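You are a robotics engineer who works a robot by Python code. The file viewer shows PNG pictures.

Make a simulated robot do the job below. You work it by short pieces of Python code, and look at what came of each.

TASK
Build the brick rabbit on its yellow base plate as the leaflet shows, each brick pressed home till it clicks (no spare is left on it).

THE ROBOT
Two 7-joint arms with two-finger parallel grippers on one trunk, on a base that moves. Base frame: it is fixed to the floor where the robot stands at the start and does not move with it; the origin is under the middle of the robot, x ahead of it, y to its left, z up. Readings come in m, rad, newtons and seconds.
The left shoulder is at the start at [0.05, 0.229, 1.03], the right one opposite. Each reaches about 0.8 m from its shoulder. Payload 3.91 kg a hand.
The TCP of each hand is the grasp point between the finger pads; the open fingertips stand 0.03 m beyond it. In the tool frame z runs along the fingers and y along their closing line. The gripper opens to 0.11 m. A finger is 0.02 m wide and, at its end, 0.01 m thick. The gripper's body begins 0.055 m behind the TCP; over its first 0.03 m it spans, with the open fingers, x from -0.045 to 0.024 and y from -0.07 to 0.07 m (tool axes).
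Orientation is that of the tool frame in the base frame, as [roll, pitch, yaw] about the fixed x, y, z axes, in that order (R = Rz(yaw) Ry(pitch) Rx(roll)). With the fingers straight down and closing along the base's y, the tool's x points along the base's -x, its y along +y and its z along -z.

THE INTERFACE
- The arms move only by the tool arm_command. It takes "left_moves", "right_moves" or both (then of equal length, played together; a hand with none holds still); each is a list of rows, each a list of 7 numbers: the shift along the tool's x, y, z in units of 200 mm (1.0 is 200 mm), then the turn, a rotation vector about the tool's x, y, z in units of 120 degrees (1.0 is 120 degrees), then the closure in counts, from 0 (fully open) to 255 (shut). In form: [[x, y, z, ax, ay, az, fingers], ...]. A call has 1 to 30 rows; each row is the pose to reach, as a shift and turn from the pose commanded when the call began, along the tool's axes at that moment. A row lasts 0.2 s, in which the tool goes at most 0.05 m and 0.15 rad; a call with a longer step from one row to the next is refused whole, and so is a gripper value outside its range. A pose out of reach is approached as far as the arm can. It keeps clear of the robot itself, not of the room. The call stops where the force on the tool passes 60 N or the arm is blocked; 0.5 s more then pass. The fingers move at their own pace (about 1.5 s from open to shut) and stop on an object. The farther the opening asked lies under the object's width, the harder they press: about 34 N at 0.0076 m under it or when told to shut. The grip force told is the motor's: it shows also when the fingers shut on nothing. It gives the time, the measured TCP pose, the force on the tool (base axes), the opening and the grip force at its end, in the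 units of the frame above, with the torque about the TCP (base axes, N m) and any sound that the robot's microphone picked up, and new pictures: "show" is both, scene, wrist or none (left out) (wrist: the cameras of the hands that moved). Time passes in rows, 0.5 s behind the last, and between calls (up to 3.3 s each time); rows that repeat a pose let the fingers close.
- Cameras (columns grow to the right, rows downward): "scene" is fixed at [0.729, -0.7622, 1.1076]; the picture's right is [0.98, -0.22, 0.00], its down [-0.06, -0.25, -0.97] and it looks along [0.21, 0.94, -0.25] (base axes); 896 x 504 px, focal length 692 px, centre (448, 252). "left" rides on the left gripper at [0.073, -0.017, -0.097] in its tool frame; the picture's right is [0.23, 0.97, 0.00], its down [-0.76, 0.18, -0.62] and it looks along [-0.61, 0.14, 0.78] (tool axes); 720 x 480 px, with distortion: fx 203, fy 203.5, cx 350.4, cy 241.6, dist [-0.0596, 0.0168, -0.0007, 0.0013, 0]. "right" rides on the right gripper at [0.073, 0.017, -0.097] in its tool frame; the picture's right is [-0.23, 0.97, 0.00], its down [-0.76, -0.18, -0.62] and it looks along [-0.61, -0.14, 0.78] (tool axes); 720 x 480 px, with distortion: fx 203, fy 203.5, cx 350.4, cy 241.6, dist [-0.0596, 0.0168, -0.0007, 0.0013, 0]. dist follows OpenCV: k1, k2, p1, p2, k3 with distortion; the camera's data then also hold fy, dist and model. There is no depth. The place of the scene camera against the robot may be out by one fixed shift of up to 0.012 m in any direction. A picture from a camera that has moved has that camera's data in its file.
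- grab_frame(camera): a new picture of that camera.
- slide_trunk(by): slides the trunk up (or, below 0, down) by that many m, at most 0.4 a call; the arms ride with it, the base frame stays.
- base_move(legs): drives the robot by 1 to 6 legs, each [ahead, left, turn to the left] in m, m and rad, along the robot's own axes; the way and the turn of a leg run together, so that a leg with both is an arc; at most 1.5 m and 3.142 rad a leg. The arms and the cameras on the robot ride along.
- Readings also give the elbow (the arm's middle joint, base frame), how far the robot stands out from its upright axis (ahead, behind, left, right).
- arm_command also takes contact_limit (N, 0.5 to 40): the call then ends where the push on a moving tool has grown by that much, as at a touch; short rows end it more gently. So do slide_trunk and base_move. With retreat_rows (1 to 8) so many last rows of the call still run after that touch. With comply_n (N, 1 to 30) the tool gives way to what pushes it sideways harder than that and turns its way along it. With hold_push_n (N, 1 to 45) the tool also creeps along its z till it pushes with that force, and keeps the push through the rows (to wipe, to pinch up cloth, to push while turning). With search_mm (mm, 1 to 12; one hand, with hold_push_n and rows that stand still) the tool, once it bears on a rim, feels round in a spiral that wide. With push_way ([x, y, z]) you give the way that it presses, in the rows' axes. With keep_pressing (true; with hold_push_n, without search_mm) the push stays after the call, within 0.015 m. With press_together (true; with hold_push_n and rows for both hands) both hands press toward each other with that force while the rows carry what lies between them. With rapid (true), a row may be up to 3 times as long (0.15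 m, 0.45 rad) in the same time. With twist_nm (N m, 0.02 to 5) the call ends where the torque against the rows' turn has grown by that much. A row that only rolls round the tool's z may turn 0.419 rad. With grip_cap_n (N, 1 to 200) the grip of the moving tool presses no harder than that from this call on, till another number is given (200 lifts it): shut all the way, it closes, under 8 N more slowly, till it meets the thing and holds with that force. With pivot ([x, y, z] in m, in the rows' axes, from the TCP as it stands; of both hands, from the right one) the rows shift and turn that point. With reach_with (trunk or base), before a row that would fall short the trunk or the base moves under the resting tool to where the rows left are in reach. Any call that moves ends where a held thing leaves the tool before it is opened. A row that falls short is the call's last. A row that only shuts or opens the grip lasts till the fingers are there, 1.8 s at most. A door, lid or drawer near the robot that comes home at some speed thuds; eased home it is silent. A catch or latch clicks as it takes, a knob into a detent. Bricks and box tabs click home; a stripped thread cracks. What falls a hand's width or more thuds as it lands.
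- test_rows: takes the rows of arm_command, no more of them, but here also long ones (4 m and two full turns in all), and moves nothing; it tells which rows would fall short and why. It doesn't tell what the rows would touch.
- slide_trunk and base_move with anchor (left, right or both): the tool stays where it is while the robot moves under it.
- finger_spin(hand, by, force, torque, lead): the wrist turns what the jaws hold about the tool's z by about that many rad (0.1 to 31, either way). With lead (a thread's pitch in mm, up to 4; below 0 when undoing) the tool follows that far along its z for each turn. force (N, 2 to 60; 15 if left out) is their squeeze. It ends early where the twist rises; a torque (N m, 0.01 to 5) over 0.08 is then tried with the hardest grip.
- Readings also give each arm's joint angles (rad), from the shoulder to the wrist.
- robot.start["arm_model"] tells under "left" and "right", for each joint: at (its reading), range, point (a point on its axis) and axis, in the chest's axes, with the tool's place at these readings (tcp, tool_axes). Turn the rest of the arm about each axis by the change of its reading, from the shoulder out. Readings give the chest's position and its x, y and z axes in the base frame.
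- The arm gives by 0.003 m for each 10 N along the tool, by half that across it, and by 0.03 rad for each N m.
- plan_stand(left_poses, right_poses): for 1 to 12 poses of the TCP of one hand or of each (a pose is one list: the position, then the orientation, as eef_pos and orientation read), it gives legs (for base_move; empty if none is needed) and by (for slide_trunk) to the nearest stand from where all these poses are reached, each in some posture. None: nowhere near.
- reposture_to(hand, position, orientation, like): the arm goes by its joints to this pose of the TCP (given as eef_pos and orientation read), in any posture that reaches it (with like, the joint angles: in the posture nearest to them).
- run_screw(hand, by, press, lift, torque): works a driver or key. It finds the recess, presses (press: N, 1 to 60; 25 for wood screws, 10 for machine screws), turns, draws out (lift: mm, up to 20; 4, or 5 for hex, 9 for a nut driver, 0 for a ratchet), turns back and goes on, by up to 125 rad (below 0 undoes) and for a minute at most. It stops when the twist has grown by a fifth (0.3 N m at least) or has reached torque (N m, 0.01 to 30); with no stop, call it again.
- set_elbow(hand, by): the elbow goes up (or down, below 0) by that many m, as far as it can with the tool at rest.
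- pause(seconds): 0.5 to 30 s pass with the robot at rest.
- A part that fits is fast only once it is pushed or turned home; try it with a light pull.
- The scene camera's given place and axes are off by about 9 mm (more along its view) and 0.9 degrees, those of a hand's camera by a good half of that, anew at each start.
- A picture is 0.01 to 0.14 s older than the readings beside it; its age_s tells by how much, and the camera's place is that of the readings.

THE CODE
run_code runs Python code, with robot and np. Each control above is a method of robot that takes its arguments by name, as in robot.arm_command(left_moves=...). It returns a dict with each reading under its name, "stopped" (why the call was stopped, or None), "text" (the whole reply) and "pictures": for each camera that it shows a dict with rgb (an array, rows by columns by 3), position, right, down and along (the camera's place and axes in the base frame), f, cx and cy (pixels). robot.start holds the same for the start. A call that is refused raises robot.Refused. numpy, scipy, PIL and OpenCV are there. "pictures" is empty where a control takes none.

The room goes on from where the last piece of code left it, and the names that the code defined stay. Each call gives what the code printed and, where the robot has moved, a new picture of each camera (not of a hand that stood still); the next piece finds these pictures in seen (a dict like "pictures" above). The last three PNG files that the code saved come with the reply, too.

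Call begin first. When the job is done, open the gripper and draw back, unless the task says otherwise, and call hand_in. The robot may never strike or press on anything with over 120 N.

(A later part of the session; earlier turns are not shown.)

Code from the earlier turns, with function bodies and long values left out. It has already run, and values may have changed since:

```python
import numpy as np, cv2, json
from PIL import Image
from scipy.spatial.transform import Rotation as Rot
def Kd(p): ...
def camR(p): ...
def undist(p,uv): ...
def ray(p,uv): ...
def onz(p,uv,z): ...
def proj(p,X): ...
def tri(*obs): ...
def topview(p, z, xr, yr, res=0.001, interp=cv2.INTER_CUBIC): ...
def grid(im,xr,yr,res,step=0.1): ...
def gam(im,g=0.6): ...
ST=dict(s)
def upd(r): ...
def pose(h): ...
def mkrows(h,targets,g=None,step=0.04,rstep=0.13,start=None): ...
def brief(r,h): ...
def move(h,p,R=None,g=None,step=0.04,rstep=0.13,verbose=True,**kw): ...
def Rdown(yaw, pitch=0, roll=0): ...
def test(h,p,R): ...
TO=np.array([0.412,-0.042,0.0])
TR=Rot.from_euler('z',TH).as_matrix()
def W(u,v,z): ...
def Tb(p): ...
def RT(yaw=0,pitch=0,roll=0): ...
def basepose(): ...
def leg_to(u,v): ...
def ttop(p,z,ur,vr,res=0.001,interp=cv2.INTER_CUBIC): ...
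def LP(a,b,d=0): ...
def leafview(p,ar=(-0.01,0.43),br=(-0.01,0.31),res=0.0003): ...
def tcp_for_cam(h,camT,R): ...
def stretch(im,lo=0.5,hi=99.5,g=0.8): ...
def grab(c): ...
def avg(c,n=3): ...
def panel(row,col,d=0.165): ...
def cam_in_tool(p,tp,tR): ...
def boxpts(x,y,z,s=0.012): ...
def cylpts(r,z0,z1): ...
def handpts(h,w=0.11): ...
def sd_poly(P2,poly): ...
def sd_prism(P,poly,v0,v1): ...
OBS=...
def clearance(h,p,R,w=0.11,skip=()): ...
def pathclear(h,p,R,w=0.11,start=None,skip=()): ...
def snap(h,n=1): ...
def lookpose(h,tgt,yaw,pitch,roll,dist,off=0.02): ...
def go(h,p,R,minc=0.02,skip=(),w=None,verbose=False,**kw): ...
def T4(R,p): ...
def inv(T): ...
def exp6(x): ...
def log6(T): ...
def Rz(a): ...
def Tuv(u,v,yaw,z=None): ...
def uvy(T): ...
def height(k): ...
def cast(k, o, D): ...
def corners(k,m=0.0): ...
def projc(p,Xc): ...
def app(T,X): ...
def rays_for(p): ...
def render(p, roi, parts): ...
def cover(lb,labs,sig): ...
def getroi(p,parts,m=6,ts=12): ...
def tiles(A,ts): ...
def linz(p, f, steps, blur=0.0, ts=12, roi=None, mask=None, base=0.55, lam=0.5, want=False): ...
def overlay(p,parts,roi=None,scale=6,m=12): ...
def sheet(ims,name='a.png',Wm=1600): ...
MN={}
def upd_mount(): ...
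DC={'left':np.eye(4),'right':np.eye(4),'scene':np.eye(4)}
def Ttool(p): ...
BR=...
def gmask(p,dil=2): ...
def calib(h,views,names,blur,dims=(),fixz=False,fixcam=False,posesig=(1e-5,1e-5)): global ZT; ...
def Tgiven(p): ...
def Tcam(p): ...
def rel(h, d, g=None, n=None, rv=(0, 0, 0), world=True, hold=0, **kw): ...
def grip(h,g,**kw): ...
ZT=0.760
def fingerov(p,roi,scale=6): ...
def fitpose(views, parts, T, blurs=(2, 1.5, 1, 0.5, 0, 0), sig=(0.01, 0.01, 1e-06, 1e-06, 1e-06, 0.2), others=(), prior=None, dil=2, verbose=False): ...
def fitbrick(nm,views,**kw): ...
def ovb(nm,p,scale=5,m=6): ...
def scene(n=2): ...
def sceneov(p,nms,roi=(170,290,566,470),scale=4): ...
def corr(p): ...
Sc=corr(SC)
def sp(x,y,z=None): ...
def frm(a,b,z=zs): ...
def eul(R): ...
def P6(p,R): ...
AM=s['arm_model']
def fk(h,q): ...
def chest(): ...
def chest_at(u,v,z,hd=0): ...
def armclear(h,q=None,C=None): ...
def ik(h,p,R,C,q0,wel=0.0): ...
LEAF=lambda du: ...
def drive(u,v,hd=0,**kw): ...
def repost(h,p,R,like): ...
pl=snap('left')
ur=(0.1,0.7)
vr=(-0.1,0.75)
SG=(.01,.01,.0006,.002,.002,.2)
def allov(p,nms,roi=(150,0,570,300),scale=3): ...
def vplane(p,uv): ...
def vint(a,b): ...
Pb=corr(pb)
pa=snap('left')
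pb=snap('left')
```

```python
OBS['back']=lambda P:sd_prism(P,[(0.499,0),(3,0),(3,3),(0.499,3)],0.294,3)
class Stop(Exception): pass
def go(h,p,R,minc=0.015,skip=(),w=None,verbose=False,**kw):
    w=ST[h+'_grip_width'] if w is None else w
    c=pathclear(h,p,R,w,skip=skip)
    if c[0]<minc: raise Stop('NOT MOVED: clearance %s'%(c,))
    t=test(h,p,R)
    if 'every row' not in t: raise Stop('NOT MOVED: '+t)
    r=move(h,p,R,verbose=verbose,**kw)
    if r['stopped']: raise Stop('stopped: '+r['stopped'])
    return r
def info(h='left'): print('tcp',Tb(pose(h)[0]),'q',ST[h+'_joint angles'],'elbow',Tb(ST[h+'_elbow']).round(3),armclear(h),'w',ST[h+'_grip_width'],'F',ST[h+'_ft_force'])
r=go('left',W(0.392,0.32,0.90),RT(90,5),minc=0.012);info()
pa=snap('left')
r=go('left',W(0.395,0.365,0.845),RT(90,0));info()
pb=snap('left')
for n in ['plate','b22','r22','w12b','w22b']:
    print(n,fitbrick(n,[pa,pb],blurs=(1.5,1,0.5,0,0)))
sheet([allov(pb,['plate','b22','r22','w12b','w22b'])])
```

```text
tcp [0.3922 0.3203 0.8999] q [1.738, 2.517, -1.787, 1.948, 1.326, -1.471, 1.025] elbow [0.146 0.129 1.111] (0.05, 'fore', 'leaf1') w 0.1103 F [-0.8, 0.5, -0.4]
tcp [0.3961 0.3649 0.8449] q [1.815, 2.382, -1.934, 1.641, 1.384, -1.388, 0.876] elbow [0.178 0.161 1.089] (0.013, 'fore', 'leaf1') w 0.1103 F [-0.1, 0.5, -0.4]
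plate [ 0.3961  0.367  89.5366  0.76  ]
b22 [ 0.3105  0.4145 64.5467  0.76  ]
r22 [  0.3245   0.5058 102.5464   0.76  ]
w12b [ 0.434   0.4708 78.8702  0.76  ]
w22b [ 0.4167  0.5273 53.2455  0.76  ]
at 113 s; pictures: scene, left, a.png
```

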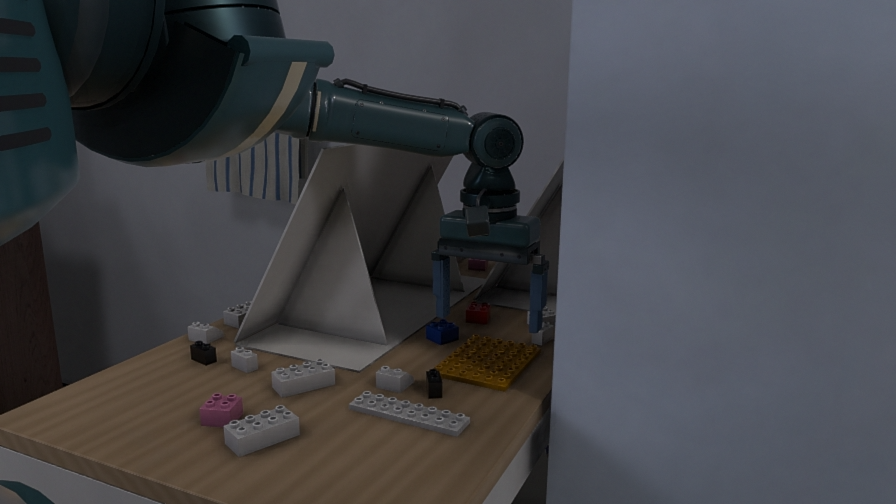

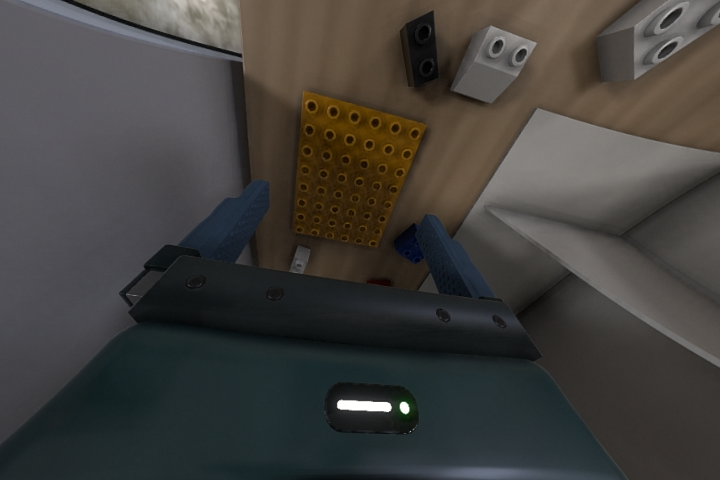

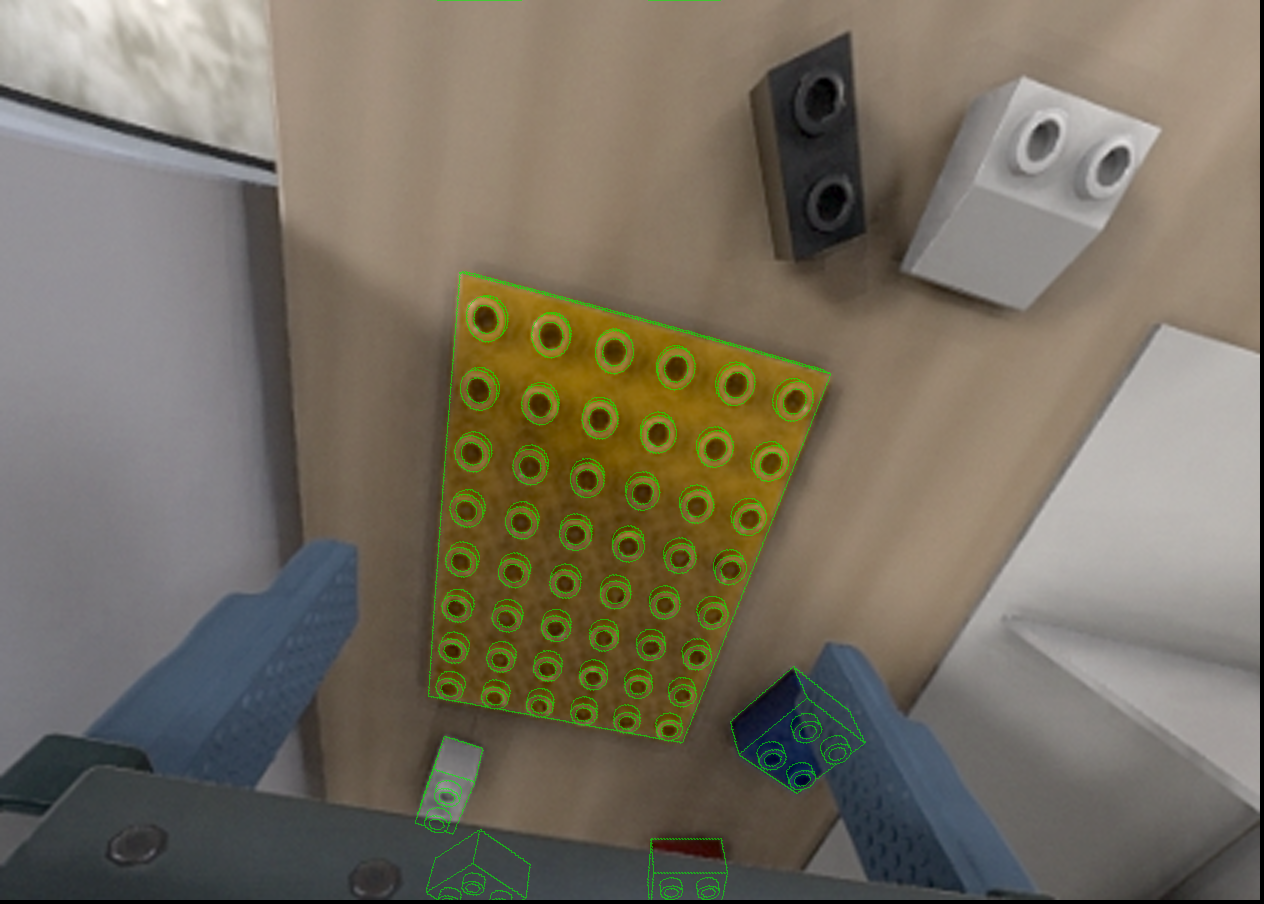

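```python
r=upd(robot.set_elbow(hand='left',by=0.13));print(r['stopped']);info()
def jac(h,q):
    T,pts=fk(h,q);J=np.zeros((6,7))
    for i in range(7):
        d=np.array(q,float);d[i]+=1e-5;T2,_=fk(h,d);J[:3,i]=(T2[:3,3]-T[:3,3])/1e-5;J[3:,i]=cv2.Rodrigues(T2[:3,:3]@T[:3,:3].T)[0].ravel()/1e-5
    return T,J
def predict(h,p,R,q=None,start=None):
    q=np.array(ST[h+'_joint angles'] if q is None else q,float);C=chest();p0,R0_=pose(h) if start is None else start;rv=Rot.from_matrix(R0_.T@R).as_rotvec()
    n=int(max(1,np.linalg.norm(p-p0)/0.03,np.linalg.norm(rv)/0.15));best=(9,)
    for t in np.linspace(0,1,n+1)[1:]:
        Tt=inv(C)@T4(R0_@Rot.from_rotvec(rv*t).as_matrix(),p0+(p-p0)*t)
        for it in range(3):
            T,J=jac(h,q);e=np.r_[Tt[:3,3]-T[:3,3],cv2.Rodrigues(Tt[:3,:3]@T[:3,:3].T)[0].ravel()];q=q+J.T@np.linalg.solve(J@J.T+1e-5*np.eye(6),e)
        best=min(best,armclear(h,q,C),key=lambda x:x[0])
    return best,q
def go(h,p,R,minc=0.015,mina=0.015,skip=(),w=None,verbose=False,**kw):
    w=ST[h+'_grip_width'] if w is None else w
    c=pathclear(h,p,R,w,skip=skip)
    if c[0]<minc: raise Stop('NOT MOVED: clearance %s'%(c,))
    a,q=predict(h,p,R)
    if a[0]<mina: raise Stop('NOT MOVED: arm clearance %s'%(a,))
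    t=test(h,p,R)
    if 'every row' not in t: raise Stop('NOT MOVED: '+t)
    r=move(h,p,R,verbose=verbose,**kw)
    if r['stopped']: raise Stop('stopped: '+r['stopped'])
    return r
print(predict('left',W(0.396,0.365,0.791),RT(90,0)))
print(predict('left',W(0.325,0.505,0.795),RT(102,20)))
print(predict('left',W(0.417,0.527,0.795),RT(55,25)))
```

```text
None
tcp [0.3965 0.3646 0.8455] q [1.141, 2.218, -1.888, 1.641, 1.845, -0.897, 0.855] elbow [0.222 0.194 1.215] (0.058, 'fore', 'back') w 0.1103 F [0.6, 0.3, 0.4]
((0.012, 'fore', 'back'), array([ 0.9845,  1.9587, -1.9492,  1.5301,  1.7874, -0.8813,  0.855 ]))
((0.048, 'fore', 'leaf1'), array([ 16.3031,   4.1916, -10.465 ,  -9.1843,   5.2243,  10.2336,  -9.073 ]))
((-0.155, 'fore', 'back'), array([-0.3164,  1.4721,  0.0373,  0.9259,  0.0871, -1.6029,  1.1835]))
at 114 s; pictures: scene
```

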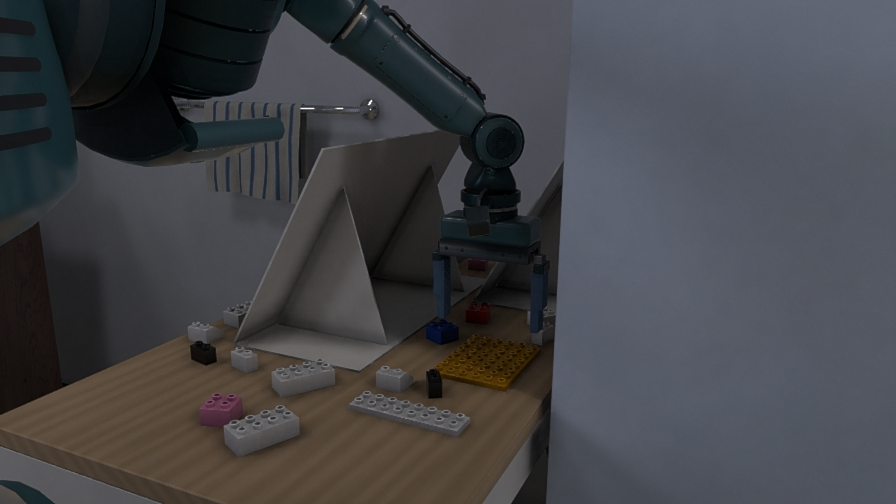

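```python
def jac(h,q):
    m=AM[h];T=np.eye(4);ax=[];cs=[]
    for i in range(7):
        a=np.array(m['axis'][i]);a=a/np.linalg.norm(a);c=np.array(m['point'][i]);ax.append(T[:3,:3]@a);cs.append(app(T,c))
        R=Rot.from_rotvec(a*(q[i]-m['at'][i])).as_matrix();T=T@T4(R,c-R@c)
    T=T@T4(np.array(m['tool_axes']).T,m['tcp']);ax=np.array(ax);cs=np.array(cs)
    return T,np.vstack([np.cross(ax,T[:3,3]-cs).T,ax.T])
print(predict('left',W(0.396,0.365,0.791),RT(90,0)))
print(predict('left',W(0.325,0.505,0.795),RT(102,20)))
print(predict('left',W(0.417,0.527,0.795),RT(55,25)))
```

```text
((0.055, 'fore', 'back'), array([ 1.2078,  2.1032, -2.0714,  1.5548,  1.8481, -0.7755,  0.8557]))
((0.033, 'fore', 'leaf1'), array([ 1.3398,  2.0118, -2.2768,  1.1145,  1.8334, -0.5813,  0.8772]))
((0.033, 'fore', 'leaf1'), array([ 1.7435,  2.0111, -2.3361,  0.9728,  1.9798, -0.6021, -0.2058]))
at 114 s; pictures: none, as the robot has not moved
```

```python
FLIP=np.diag([-1.,1,-1])
def G4(yaw,tip,dx=0,dy=0,pitch=0):
    # tool pose in the piece's frame; fingertip centre at (dx,dy,tip)
    R=Rdown(yaw,pitch);return T4(R,np.array([dx,dy,tip])-R@[0,0,0.03])
def Ttool(p): return Tgiven(p)@p.get('E',np.eye(4))@inv(MN[p['h']]) if 'E' not in p else Tcam(p)@inv(MN[p['h']]@DC[p['h']])
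def mvrel(h,Tcur,Ttgt,step=0.03,hold=0,**kw):
    rows=mkrows(h,[(Ttgt[:3,3],Ttgt[:3,:3])],step=step,start=(Tcur[:3,3],Tcur[:3,:3]));rows+=[rows[-1]]*hold
    return upd(robot.arm_command(**{h+'_moves':rows},**kw))
def errstr(Tcur,Ttgt):
    d=(Ttgt[:3,3]-Tcur[:3,3])@TR*1000;rv=np.degrees(Rot.from_matrix(Ttgt[:3,:3]@Tcur[:3,:3].T).as_rotvec())@TR
    return 'd(mm) %s rot(deg) %s'%(d.round(2),rv.round(2))
def up(T,dz): T=T.copy();T[2,3]+=dz;return T
def flat(T):
    q=uvy(T);return Tuv(q[0],q[1],q[2],q[3])
def see_piece(nm,p,blurs=(1.5,1,0.5,0,0)):
    k=BR[nm][0];return fitpose([p],[(k,0,np.eye(4))],BR[nm][2],blurs=blurs,sig=SG)
p=snap('left');T=see_piece('plate',p);G=G4(0,0.0012,dx=-0.003);print(uvy(T),errstr(Ttool(p),flat(T)@G))
r=mvrel('left',Ttool(p),up(flat(T)@G,0.012),contact_limit=6);print(r['stopped']);info()
p=snap('left');T=see_piece('plate',p);print(uvy(T),errstr(Ttool(p),flat(T)@G))
r=mvrel('left',Ttool(p),flat(T)@G,step=0.004,contact_limit=5);print(r['stopped']);info()
p=snap('left');T=see_piece('plate',p);print(uvy(T),errstr(Ttool(p),flat(T)@G))
sheet([overlay(p,[(BR['plate'][0],0,inv(Tcam(p))@T)],scale=4,m=30)])
```

```text
[ 0.396   0.3668 89.4798  0.7604] d(mm) [  0.8   -0.46 -53.05] rot(deg) [-0.08  0.51 -0.5 ]
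None
tcp [0.3957 0.364  0.8046] q [1.185, 2.129, -2.026, 1.574, 1.848, -0.805, 0.845] elbow [0.242 0.205 1.199] (0.056, 'fore', 'back') w 0.1103 F [0.2, -0.7, 0.4]
[ 0.3957  0.3664 89.5098  0.7616] d(mm) [  0.23  -0.74 -11.76] rot(deg) [ 0.03  0.04 -0.02]
None
tcp [0.3951 0.3637 0.7914] q [1.201, 2.105, -2.07, 1.557, 1.854, -0.771, 0.843] elbow [0.249 0.21  1.192] (0.056, 'fore', 'back') w 0.1103 F [0.0, 0.5, -0.2]
[ 0.3957  0.3666 89.5249  0.7613] d(mm) [ 0.13 -0.02  0.57] rot(deg) [ 0.03  0.09 -0.  ]
at 119 s; pictures: scene, left, a.png
```

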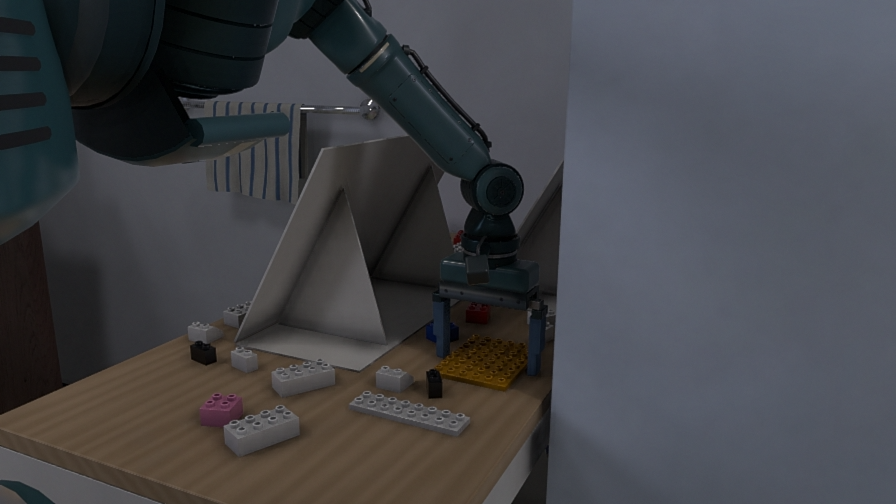

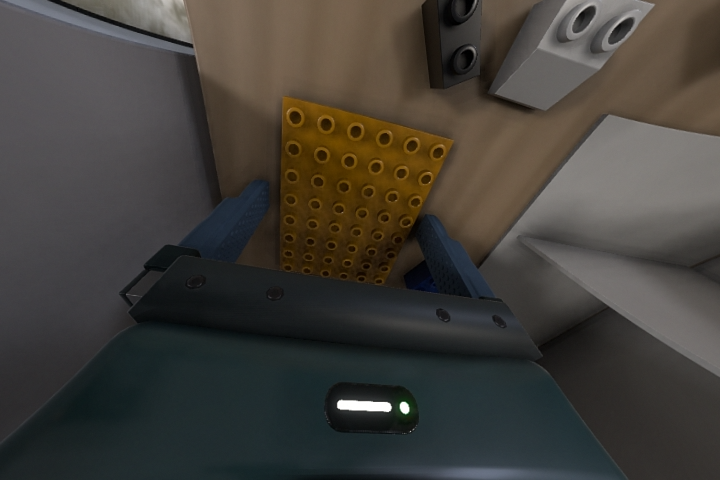

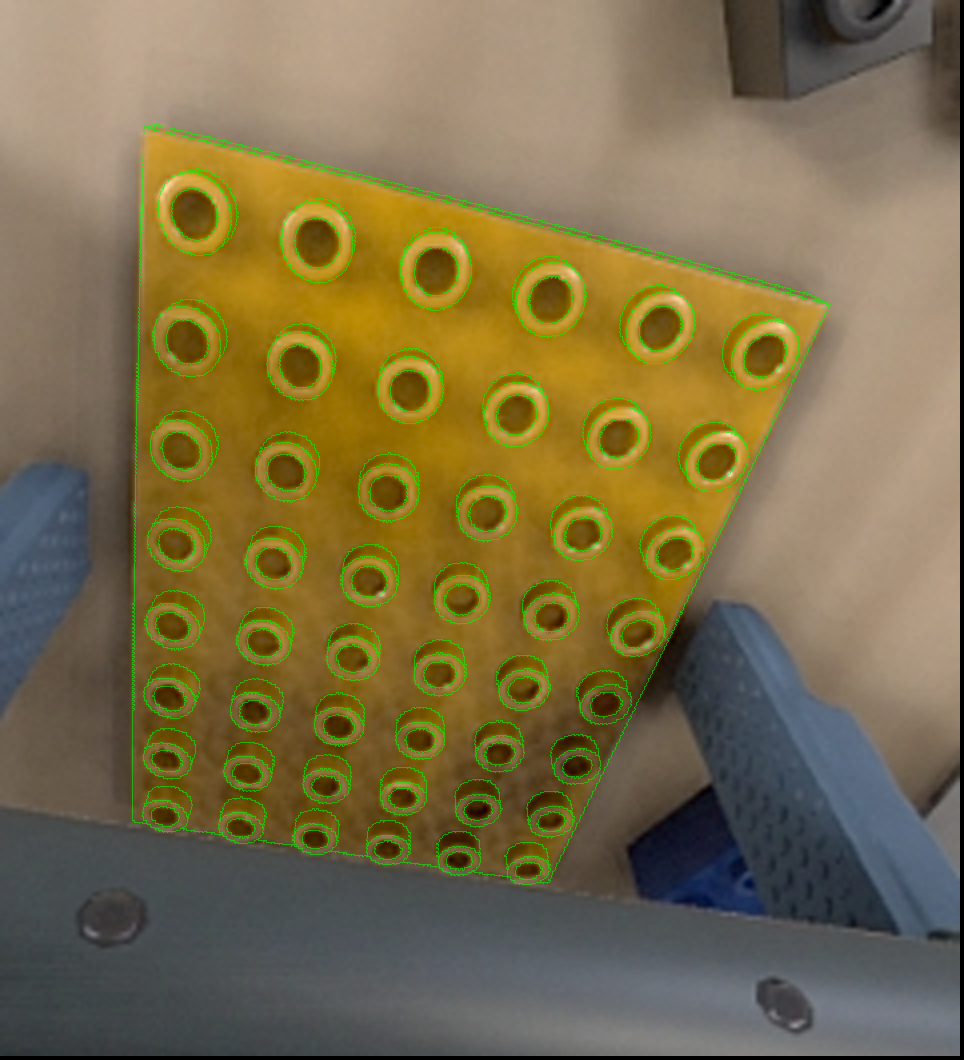

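```python
PLATE0=flat(T).copy();PLATE0[2,3]=ZT
r=grip('left',255,grip_cap_n=25);brief(r,'left')
r=rel('left',(0,0,0.008),n=4,contact_limit=6);brief(r,'left')
def see_held(k,p,Tin,sig=(.003,.001,.002,.01,.05,.01),blurs=(1.5,1,0.5,0,0),others=(),dil=2):
    # Tin: piece pose in the tool frame
    Tt=Ttool(p);T=fitpose([p],[(k,0,np.eye(4))],Tt@Tin,blurs=blurs,sig=sig,others=others,dil=dil);return inv(Tt)@T
p=snap('left');HIN=see_held(BR['plate'][0],p,inv(G));e=log6(G@HIN);print(e[:3]*1000,np.degrees(e[3:]),ST['left_mean force'])
```

```text
left t 120.3 pos [0.9473, -0.0034, 0.7916] ori [-3.141, 0.0, -2.251] F [0.2, 0.3, -0.1] T [0.04, -0.02, -0.01] w 0.0949 gf 19.8 stop None
left t 121.5 pos [0.9482, -0.0037, 0.7974] ori [-3.141, 0.0, -2.251] F [0.2, 0.1, -0.3] T [-0.02, 0.01, -0.01] w 0.0949 gf 20.4 stop None
[ 0.001  -0.8438  0.5353] [ 0.0516 -0.1383 -0.021 ] [0.06, 0.27, -0.6]
at 122 s; pictures: scene, left
```

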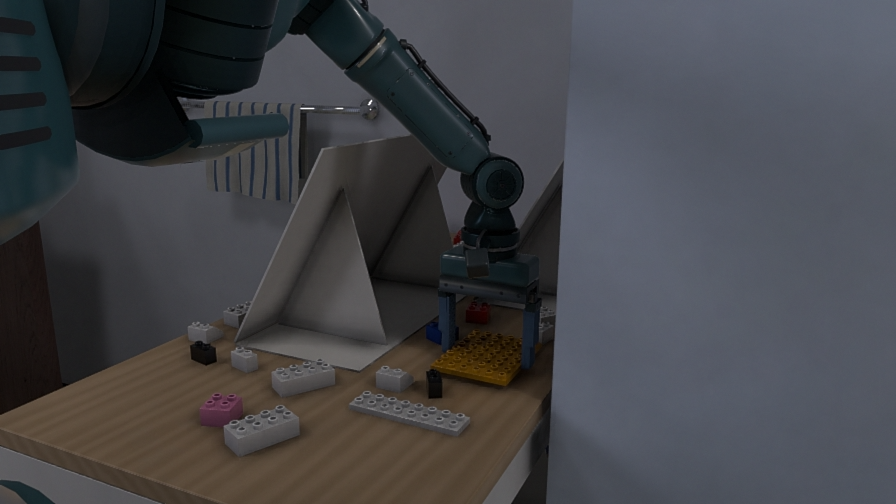

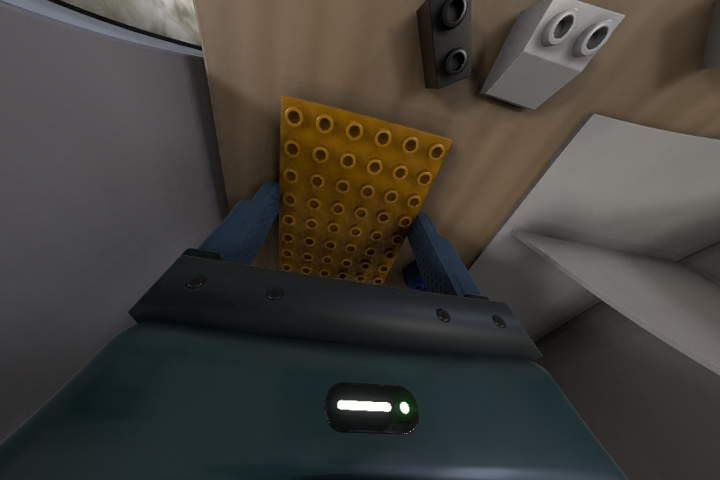

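```python
DC['left'][:3,3]+=MN['left'][:3,:3].T@np.array([0,0.0008,0.0005])
r=go('left',W(0.395,0.362,0.88),RT(90,0),minc=0.003);info()
r=drive(0.33,-0.50);info()
r=go('left',W(0.55,0.06,0.92),RT(45,0));info()
r=go('left',W(0.70,-0.18,0.92),RT(0,0));info()
```

```text
tcp [0.3944 0.362  0.8804] q [1.079, 2.274, -1.77, 1.682, 1.869, -0.986, 0.857] elbow [0.222 0.183 1.237] (0.055, 'fore', 'back') w 0.0949 F [0.5, 0.3, -0.6]
base [ 0.332 -0.504  0.341] None [0.312, 0.295, 0.708, 0.599]
tcp [0.3932 0.1561 0.8806] q [1.079, 2.272, -1.77, 1.682, 1.868, -0.986, 0.857] elbow [ 0.216 -0.023  1.235] (0.125, 'fore', 'back') w 0.0949 F [0.3, -0.9, -0.6]
tcp [0.5497 0.0584 0.9194] q [1.016, 2.058, -1.393, 1.955, 1.691, -1.185, 0.681] elbow [0.273 0.012 1.221] (0.187, 'fore', 'back') w 0.0949 F [0.4, -0.4, -0.5]
tcp [ 0.7001 -0.1783  0.922 ] q [1.03, 1.299, -1.1, 2.121, 1.419, -1.592, 0.785] elbow [0.473 0.022 1.109] (0.215, 'upper', 'back') w 0.0949 F [-0.5, 0.1, -0.4]
at 129 s; pictures: scene, right, left
```

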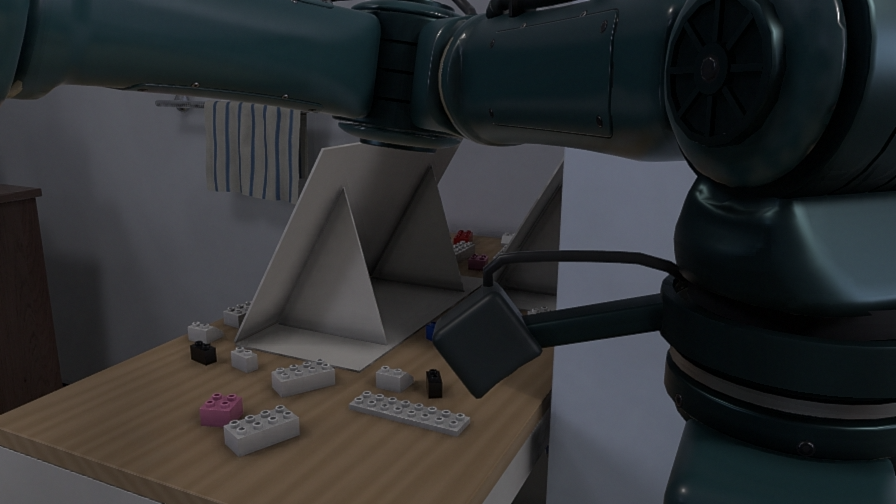

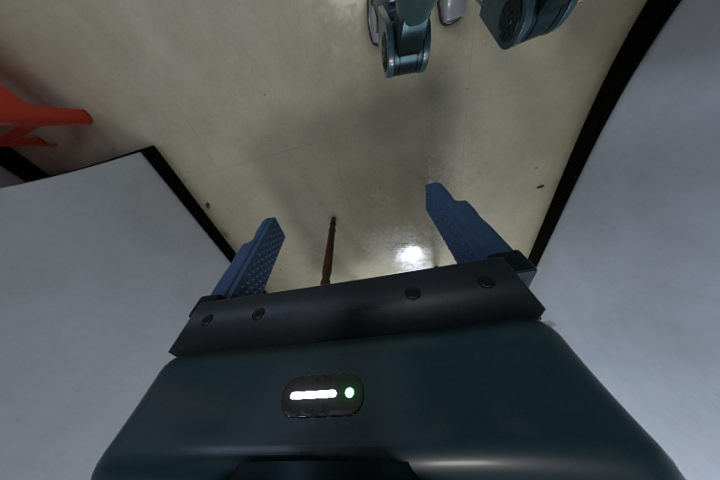

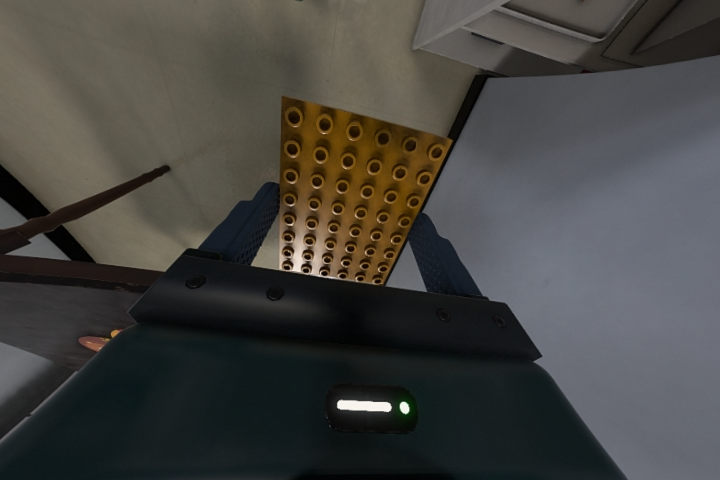

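```python
r=drive(-0.33,-0.42); r=drive(-0.33,-0.21); info()
Tsite=Tuv(0.088,0.088,0)
Tg=Tsite@inv(HIN)
r=go('left',up(Tg,0.02)[:3,3],RT(0,0),minc=0.01);info()
r=rel('left',(0,0,-0.016),contact_limit=5);brief(r,'left')
r=rel('left',(0,0,-0.008),n=8,contact_limit=3);brief(r,'left')
r=grip('left',0);brief(r,'left')
r=rel('left',(0,0,0.06));info()
BR['plate'][2]=Tsite;p=snap('left');T=see_piece('plate',p,blurs=(2,1.5,1,0.5,0,0));print(uvy(T));BR['plate'][2]=Tuv(*uvy(T)[:3])
```

```text
base [-0.325 -0.415 -0.175] None [0.416, 0.295, 0.59, 0.599]
base [-0.328 -0.21  -0.175] None [0.415, 0.295, 0.59, 0.599]
tcp [0.0387 0.1147 0.922 ] q [1.03, 1.299, -1.1, 2.121, 1.421, -1.59, 0.785] elbow [-0.188  0.312  1.107] (0.204, 'fore', 'leaf1') w 0.0949 F [0.8, 0.1, -0.3]
tcp [0.086  0.0886 0.8112] q [0.895, 1.049, -1.208, 1.847, 1.192, -1.436, 0.763] elbow [-0.143  0.275  1.051] (0.158, 'fore', 'leaf1') w 0.0949 F [-0.1, -0.2, 0.0]
left t 138.1 pos [0.5354, -0.0259, 0.7949] ori [3.137, 0.0, 2.468] F [0.9, 0.2, -0.1] T [0.0, 0.01, -0.02] w 0.0949 gf 19.9 stop None
left t 139.7 pos [0.5339, -0.0252, 0.7918] ori [3.139, -0.002, 2.468] F [-0.7, 1.4, -1.3] T [-0.03, 0.02, 0.0] w 0.0949 gf 20.2 stop stopped in row 6 (left hand): the force on the tool changed by as much as was asked; the commanded pose now lies on the row's line, as far along as the tool got
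left t 140.2 pos [0.5342, -0.0251, 0.792] ori [3.139, -0.002, 2.468] F [-0.7, 0.3, 0.1] T [-0.02, -0.03, 0.01] w 0.1097 gf 0.1 stop None
tcp [0.0846 0.0899 0.8525] q [0.944, 1.08, -1.154, 1.906, 1.253, -1.527, 0.773] elbow [-0.143  0.285  1.063] (0.169, 'fore', 'leaf1') w 0.1097 F [-0.6, 0.2, -0.4]
[ 0.0874  0.0891 -0.1434  0.7606]
at 142 s; pictures: scene, right, left
```

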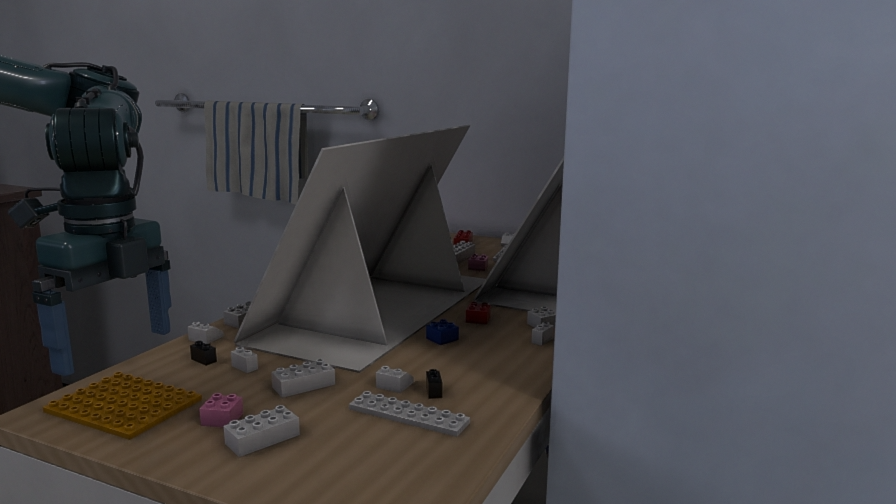

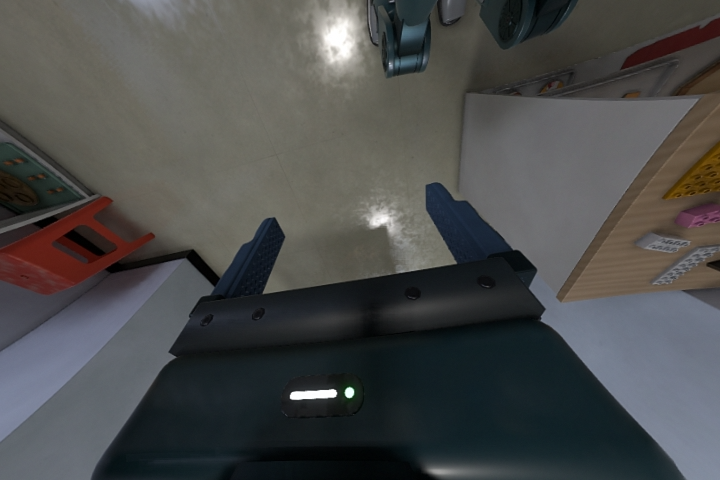

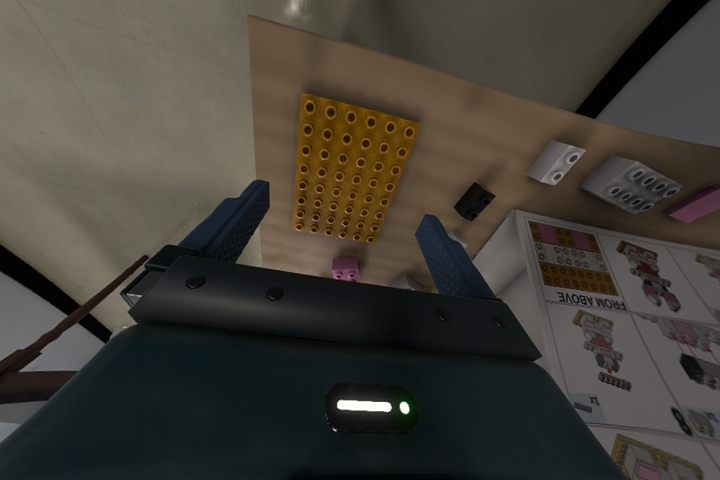

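```python
def ML(x,y,z,yaw=0): return T4(Rz(yaw),np.array([x,y,z])/1000)
SLOT=dict(legL=ML(-32,-16,6.4,90),mid0=ML(0,0,6.4),legR=ML(32,-16,6.4,90),tileL=ML(-32,-32,25.6),tileR=ML(32,-32,25.6),b26=ML(0,0,25.6),
 slL=ML(-32,0,44.8,180),red22=ML(0,0,44.8),slR=ML(32,0,44.8),red24=ML(0,0,64),p28=ML(0,0,83.2),
 chL=ML(-24,0,89.6,90),nose=ML(0,0,89.6),chR=ML(24,0,89.6,90),eyeL=ML(-24,0,108.8,90),mid6=ML(0,0,108.8),eyeR=ML(24,0,108.8,90),
 p26=ML(0,0,128),earL=ML(-32,0,134.4),earR=ML(32,0,134.4),tipL=ML(-32,0,153.6,180),tipR=ML(32,0,153.6))
COL=dict(yellow=0,white=1,pink=2,red=3,black=4,blue=5)
PLACED={}   # slot -> brick name
HELD={'left':None,'right':None}
def modelparts(): return [(BR['plate'][0],0,np.eye(4))]+[(BR[n][0],COL[BR[n][1]],SLOT[sl]) for sl,n in PLACED.items()]
def sd_part(k,T):
    Ti=inv(T);a=np.array([k[1]*0.008,k[2]*0.008,(height(k)+(0.0044 if k[0]!='tile' else 0))/2])
    def f(P):
        Q=np.abs(app(Ti,P@TR.T+TO)-[0,0,a[2]])-a;return np.linalg.norm(np.maximum(Q,0),axis=1)+np.minimum(Q.max(1),0)
    return f
def loose(): return [n for n in BR if n!='plate' and n not in PLACED.values() and n not in HELD.values()]
def pieceobs(ex=()):
    o={n:sd_part(BR[n][0],BR[n][2]) for n in loose() if n not in ex}
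    for i,(k,g,Tl) in enumerate(modelparts()): o['model%d'%i]=sd_part(k,BR['plate'][2]@Tl)
    return o
def handpts(h,w=0.11):
    sg=1 if h=='right' else -1
    parts=dict(f=np.vstack([boxpts((-.01,.01),(w/2,w/2+.011),(0.0,.03),0.005),boxpts((-.01,.01),(-w/2-.011,-w/2),(0.0,.03),0.005),boxpts((-.011,.011),(w/2,w/2+.017),(-.055,.0),0.008),boxpts((-.011,.011),(-w/2-.017,-w/2),(-.055,.0),0.008)]),
      body=np.vstack([boxpts((-.026,.024),(-.07,.07),(-.085,-.055)),boxpts((-.047,-.02),(-.02,.02),(-.105,-.055)),boxpts((-.032,.032),(-.065,.065),(-.115,-.085))]),
      cam=boxpts((.05,.105),(sg*.017-.025,sg*.017+.025),(-.135,-.08)),wrist=cylpts(0.046,-0.235,-0.115))
    if HELD[h]:
        k=BR[HELD[h]][0];parts['held']=app(TIN[h],boxpts((-k[1]*.008,k[1]*.008),(-k[2]*.008,k[2]*.008),(0,height(k)),0.008))
    return parts
TIN={}
def clearance(h,p,R,w=0.11,skip=(),pieces=True):
    best=(9,None,None);obs=dict(OBS)
    if pieces: obs.update(pieceobs(skip))
    hp=handpts(h,w);names_=list(hp);Q=Tb(np.vstack([hp[n] for n in names_])@R.T+p);idx=np.concatenate([[i]*len(hp[n]) for i,n in enumerate(names_)])
    for on,f in obs.items():
        if on in skip or (on.startswith('model') and 'model' in skip): continue
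        d=f(Q)
        for i,pn in enumerate(names_):
            if (pn,on) in skip or (on.startswith('model') and (pn,'model') in skip): d[idx==i]=9
        j=d.argmin()
        if d[j]<best[0]: best=(round(float(d[j]),4),names_[idx[j]],on)
    return best
def goT(h,T,**kw): return go(h,T[:3,3],T[:3,:3],**kw)
def cnt(w): return int(round(255*(1-w/0.11)))
def gwidth(k,G):
    y=np.abs(G[:3,1]);return y[0]*k[1]*0.016+y[1]*k[2]*0.016
def others_for(nm,rad=0.13):
    c=BR[nm][2][:3,3]
    return [(BR[n][0],1+COL[BR[n][1]],BR[n][2]) for n in loose() if n!=nm and np.linalg.norm(BR[n][2][:3,3]-c)<rad]
def see_piece(nm,p,blurs=(1.5,1,0.5,0,0)):
    return fitpose([p],[(BR[nm][0],0,np.eye(4))],BR[nm][2],blurs=blurs,sig=SG,others=others_for(nm))
def hover(nm,G,h='left',dz=0.05,extra=0.018,**kw):
    w=min(0.11,gwidth(BR[nm][0],G)+extra);Tg=BR[nm][2]@G
    print('grasp clearance',clearance(h,Tg[:3,3],Tg[:3,:3],w,skip=(nm,('f','table'))))
    goT(h,up(Tg,dz),g=cnt(w),w=max(w,ST[h+'_grip_width']),**kw)
    if abs(ST[h+'_grip_width']-w)>0.003: grip(h,cnt(w))
    p=snap(h);T=see_piece(nm,p,(2,1.5,1,0.5,0,0));print(nm,'was',uvy(BR[nm][2]),'now',uvy(T));BR[nm][2]=Tuv(*uvy(T)[:3]);return p,T
def descend(nm,G,p,T,h='left',lift=0.05,cap=200):
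    k=BR[nm][0];Tg=flat(T)@G;c=clearance(h,Tg[:3,3],Tg[:3,:3],ST[h+'_grip_width'],skip=(nm,('f','table')))
    if c[0]<0.002: raise Stop('grasp clearance %s'%(c,))
    a,q=predict(h,Tg[:3,3],Tg[:3,:3])
    if a[0]<0.012: raise Stop('arm clearance %s'%(a,))
    t=test(h,Tg[:3,3],Tg[:3,:3])
    if 'every row' not in t: raise Stop(t)
    r=mvrel(h,Ttool(p),up(Tg,0.008),contact_limit=5)
    if r['stopped']: raise Stop(r['stopped'])
    for it in range(2):
        p=snap(h);T=see_piece(nm,p,(1,0.5,0,0));Tg=flat(T)@G;e=(Tg[:3,3]-Ttool(p)[:3,3]);print('  pick err',errstr(Ttool(p),Tg))
        if it==1 and np.abs(e).max()<0.0007: break
        r=mvrel(h,Ttool(p),Tg,step=0.003,contact_limit=4)
        if r['stopped']: print(r['stopped']);break
    r=grip(h,255,grip_cap_n=cap);w=r[h+'_grip_width'];print('  gripped',w,r[h+'_grasp_force'],r[h+'_ft_force'])
    if abs(w-gwidth(k,G))>0.005: raise Stop('odd width')
    HELD[h]=nm;TIN[h]=inv(G);GRASP[h]=G
    r=rel(h,(0,0,lift))
    p=snap(h);TIN[h]=see_held(k,p,inv(G));e=log6(G@TIN[h]);print('  in hand (piece frame) mm',(e[:3]*1000).round(2),'deg',np.degrees(e[3:]).round(2),r['stopped'])
    return p
GRASP={}
def heldov(p,h='left',scale=5,m=25):
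    return overlay(p,[(BR[HELD[h]][0],0,inv(MN[h]@DC[h])@TIN[h])],scale=scale,m=m)
G=G4(-90,0.007)
print(uvy(BR['w24a'][2]@G@T4(FLIP,[0,0,0])))
p,T=hover('w24a',G);info()
sheet([ovb('w24a',p,m=30)])
```

```text
[  0.2671   0.0994 -23.6207   0.797 ]
grasp clearance (0.0406, 'f', 'p22a')
w24a was [ 0.2671  0.0994 66.3793  0.76  ] now [ 0.2666  0.1004 66.2912  0.7601]
tcp [0.2683 0.0985 0.8473] q [1.204, 0.572, -1.203, 0.927, 1.23, -1.51, -0.105] elbow [-0.022  0.172  1.058] (0.106, 'fore', 'leaf1') w 0.0818 F [-0.4, -0.7, -0.4]
at 144 s; pictures: scene, left, a.png
```

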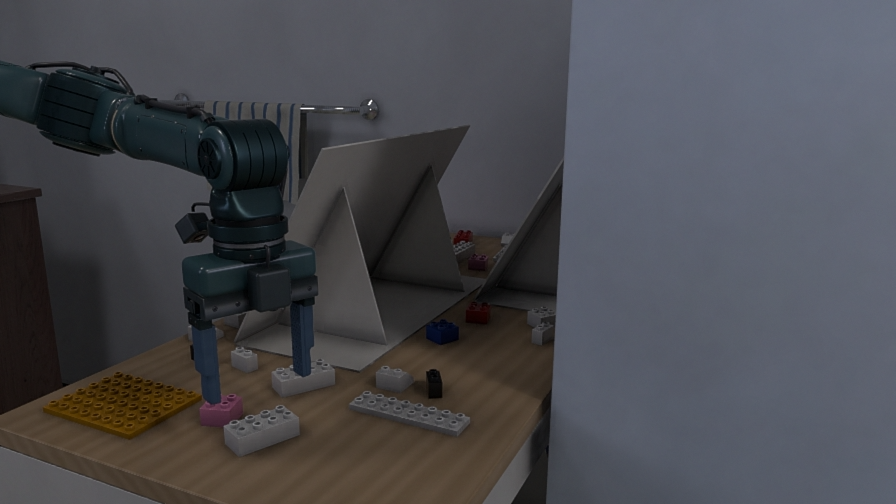

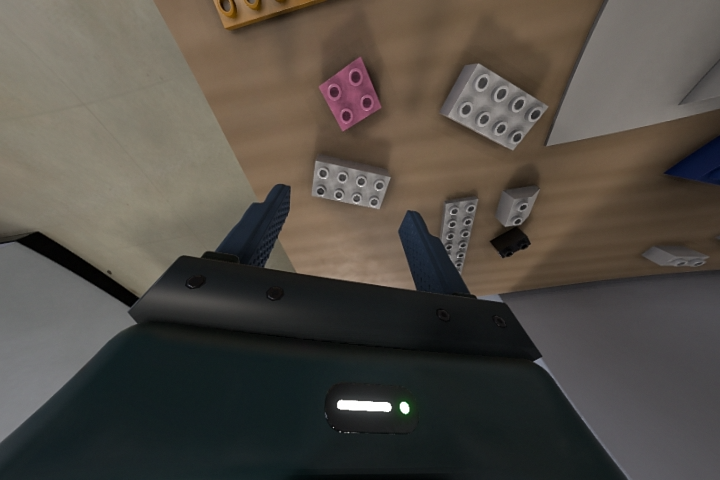

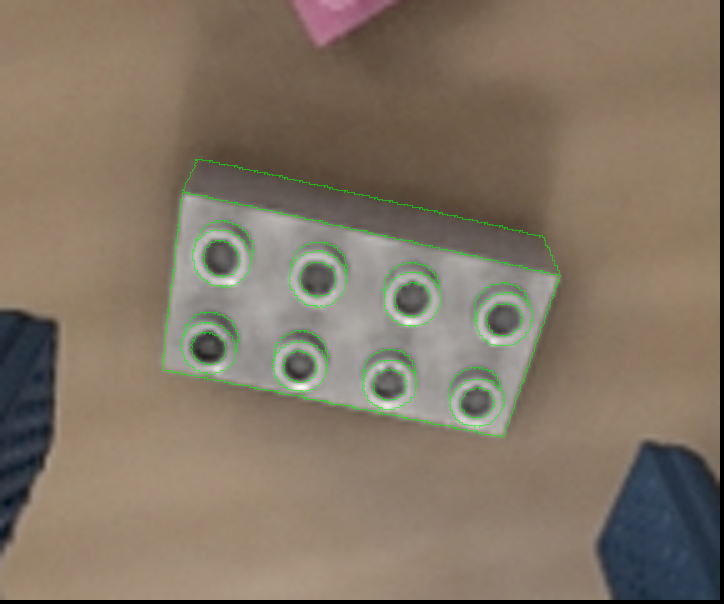

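```python
p=descend('w24a',G,p,T);info()
sheet([heldov(p)])
```

```text
pick err d(mm) [ 0.58 -0.34 -8.1 ] rot(deg) [-0.25  0.02 -0.05]
  pick err d(mm) [0.16 0.47 0.36] rot(deg) [ 0.1  -0.21 -0.13]
  gripped 0.0624 33.7 [0.6, 0.3, 0.4]
  in hand (piece frame) mm [-0.    0.    0.37] deg [-0.41 -0.37 -0.03] None
tcp [0.266  0.1016 0.8477] q [1.192, 0.574, -1.176, 0.93, 1.215, -1.525, -0.108] elbow [-0.026  0.171  1.057] (0.104, 'fore', 'leaf1') w 0.0624 F [-0.9, -0.2, 0.4]
at 150 s; pictures: scene, left, a.png
```

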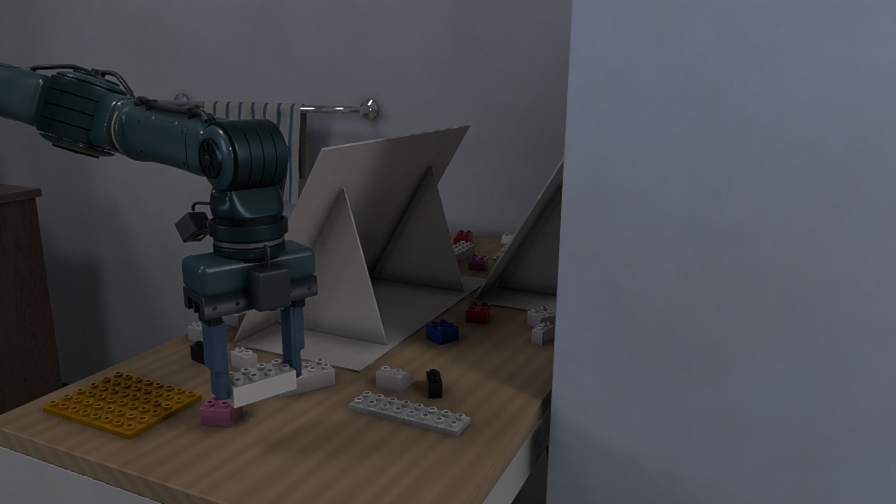

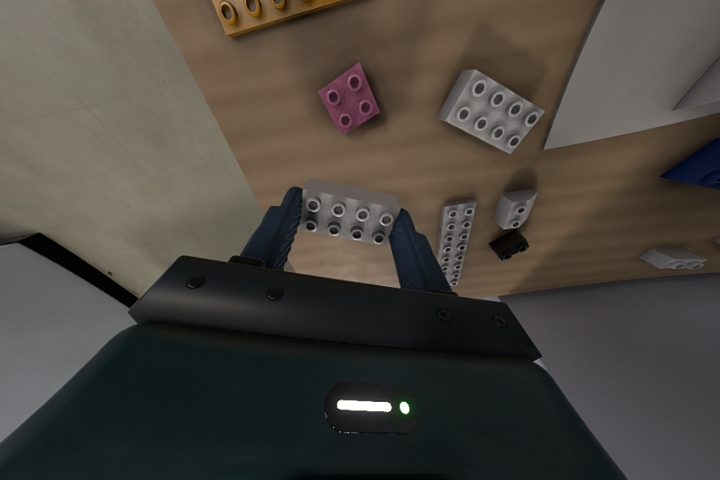

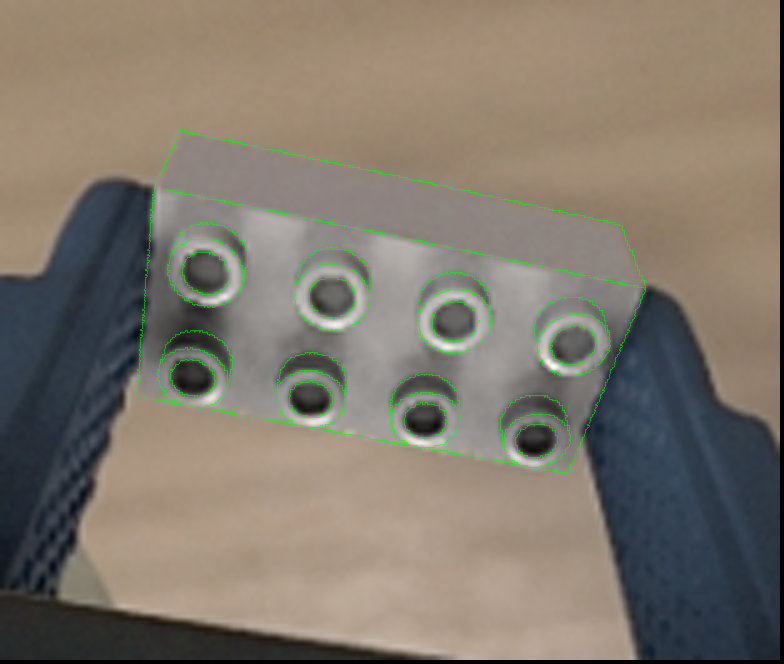

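```python
def see_held(k,p,Tin,sig=(.003,.001,.002,.008,.05,.008),blurs=(1.5,1,0.5,0,0),others=(),dil=2):
    Tt=Ttool(p);F=T4(FLIP,app(Tin,np.array([0,0,height(k)*0.7])));L=inv(F)@Tin
    T=fitpose([p],[(k,6,L)],Tt@F,blurs=blurs,sig=sig,others=others,dil=dil);return inv(Tt)@T@L
def see_model(p,blurs=(1,0.5,0,0),h='left',T0=None,sig=(.01,.01,.001,.003,.003,.1)):
    oth=[(BR[HELD[h]][0],6,Ttool(p)@TIN[h])] if HELD[h] else []
    c=BR['plate'][2][:3,3];oth+=[(BR[n][0],7,BR[n][2]) for n in loose() if np.linalg.norm(BR[n][2][:3,3]-c)<0.16]
    return fitpose([p],modelparts(),BR['plate'][2] if T0 is None else T0,blurs=blurs,sig=sig,others=oth)
def measure(slot,h='left',coarse=False,held=True,n=1):
    p=snap(h,n);Tm=see_model(p,(2,1.5,1,0.5,0,0) if coarse else (1,0.5,0,0),h)
    BR['plate'][2]=Tuv(*uvy(Tm)[:3])
    if held: TIN[h]=see_held(BR[HELD[h]][0],p,TIN[h],blurs=(1,0.5,0,0),others=[(k,g,Tm@Tl) for k,g,Tl in modelparts()])
    Tp=Ttool(p)@TIN[h];Ts=Tm@slotT(slot,Tp,Tm)
    E=inv(Tm)@Tp;S=inv(Tm)@Ts;d=(E[:3,3]-S[:3,3])*1000;rv=np.degrees(Rot.from_matrix(E[:3,:3]@S[:3,:3].T).as_rotvec())
    print('  piece-slot mm',d.round(2),'deg',rv.round(2),'| plate',uvy(Tm).round(4),'F',ST[h+'_mean force'])
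    return dict(p=p,Tm=Tm,Tp=Tp,Ts=Ts,d=d,rv=rv)
def slotT(slot,Tp,Tm):
    S=SLOT[slot];k=BR[HELD['left']][0]
    opts=[0] if k[0]=='slope' else ([0,90,180,270] if k[1]==k[2] else [0,180])
    return min((S@T4(Rz(a),[0,0,0]) for a in opts),key=lambda X:np.linalg.norm(log6(inv(Tm@X)@Tp)[3:]))
def correct(m,off,h='left',tiltgain=1.0,**kw):
    # bring the piece to the slot + off (model axes, mm)
    Tt=T4(np.eye(3),m['Tm'][:3,:3]@np.array(off)/1000)@m['Ts']
    if tiltgain<1:
        rv=np.radians(m['rv'])*[1-tiltgain,1-tiltgain,0];Tt[:3,:3]=Rot.from_rotvec(m['Tm'][:3,:3]@rv).as_matrix()@Tt[:3,:3]
    r=mvrel(h,Ttool(m['p']),Tt@inv(TIN[h]),**kw)
    if r['stopped']: print('  STOP',r['stopped'],r[h+'_ft_force'])
    return r
def mov(m,scale=3,h='left',mm=15):
    p=m['p'];Ci=inv(Tcam(p));parts=[(k,i,Ci@m['Tm']@Tl) for i,(k,g,Tl) in enumerate(modelparts())]
    if HELD[h]: parts.append((BR[HELD[h]][0],30,Ci@m['Tp']))
    return overlay(p,parts,scale=scale,m=mm)
def approach(slot,yaw=0,dz=0.035,off=(0,0),h='left',**kw):
    Tm=BR['plate'][2];want=Tm@T4(Rdown(yaw),[0,0,0])@TIN[h];Ts=Tm@slotT(slot,want,Tm)
    Tg=T4(np.eye(3),Tm[:3,:3]@np.array([off[0]/1000,off[1]/1000,dz]))@Ts@inv(TIN[h]);goT(h,Tg,**kw)
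approach('legL');info()
m=measure('legL',coarse=True)
r=correct(m,(0,0,7.5),contact_limit=4)
m=measure('legL')
r=correct(m,(0,0,6.5),contact_limit=4)
m=measure('legL')
sheet([mov(m,4)])
```

```text
tcp [0.0548 0.072  0.8373] q [0.892, 1.1, -1.175, 2.007, 1.222, -1.496, 0.857] elbow [-0.154  0.286  1.061] (0.189, 'fore', 'leaf1') w 0.0624 F [0.1, 0.1, -0.3]
  piece-slot mm [-0.28 -0.76 34.92] deg [-0.19 -0.22 -0.44] | plate [ 0.0878  0.0887 -0.1382  0.7598] F [0.19, 0.13, -0.26]
  piece-slot mm [-0.17 -0.08  6.29] deg [-0.27 -0.23 -0.03] | plate [ 0.088   0.0891 -0.0553  0.76  ] F [-0.09, 0.11, -0.01]
  piece-slot mm [0.8  0.49 6.45] deg [ 0.17 -0.05  0.01] | plate [ 0.0879  0.0892 -0.0148  0.7602] F [0.11, 0.16, -0.31]
at 155 s; pictures: scene, left, a.png
```

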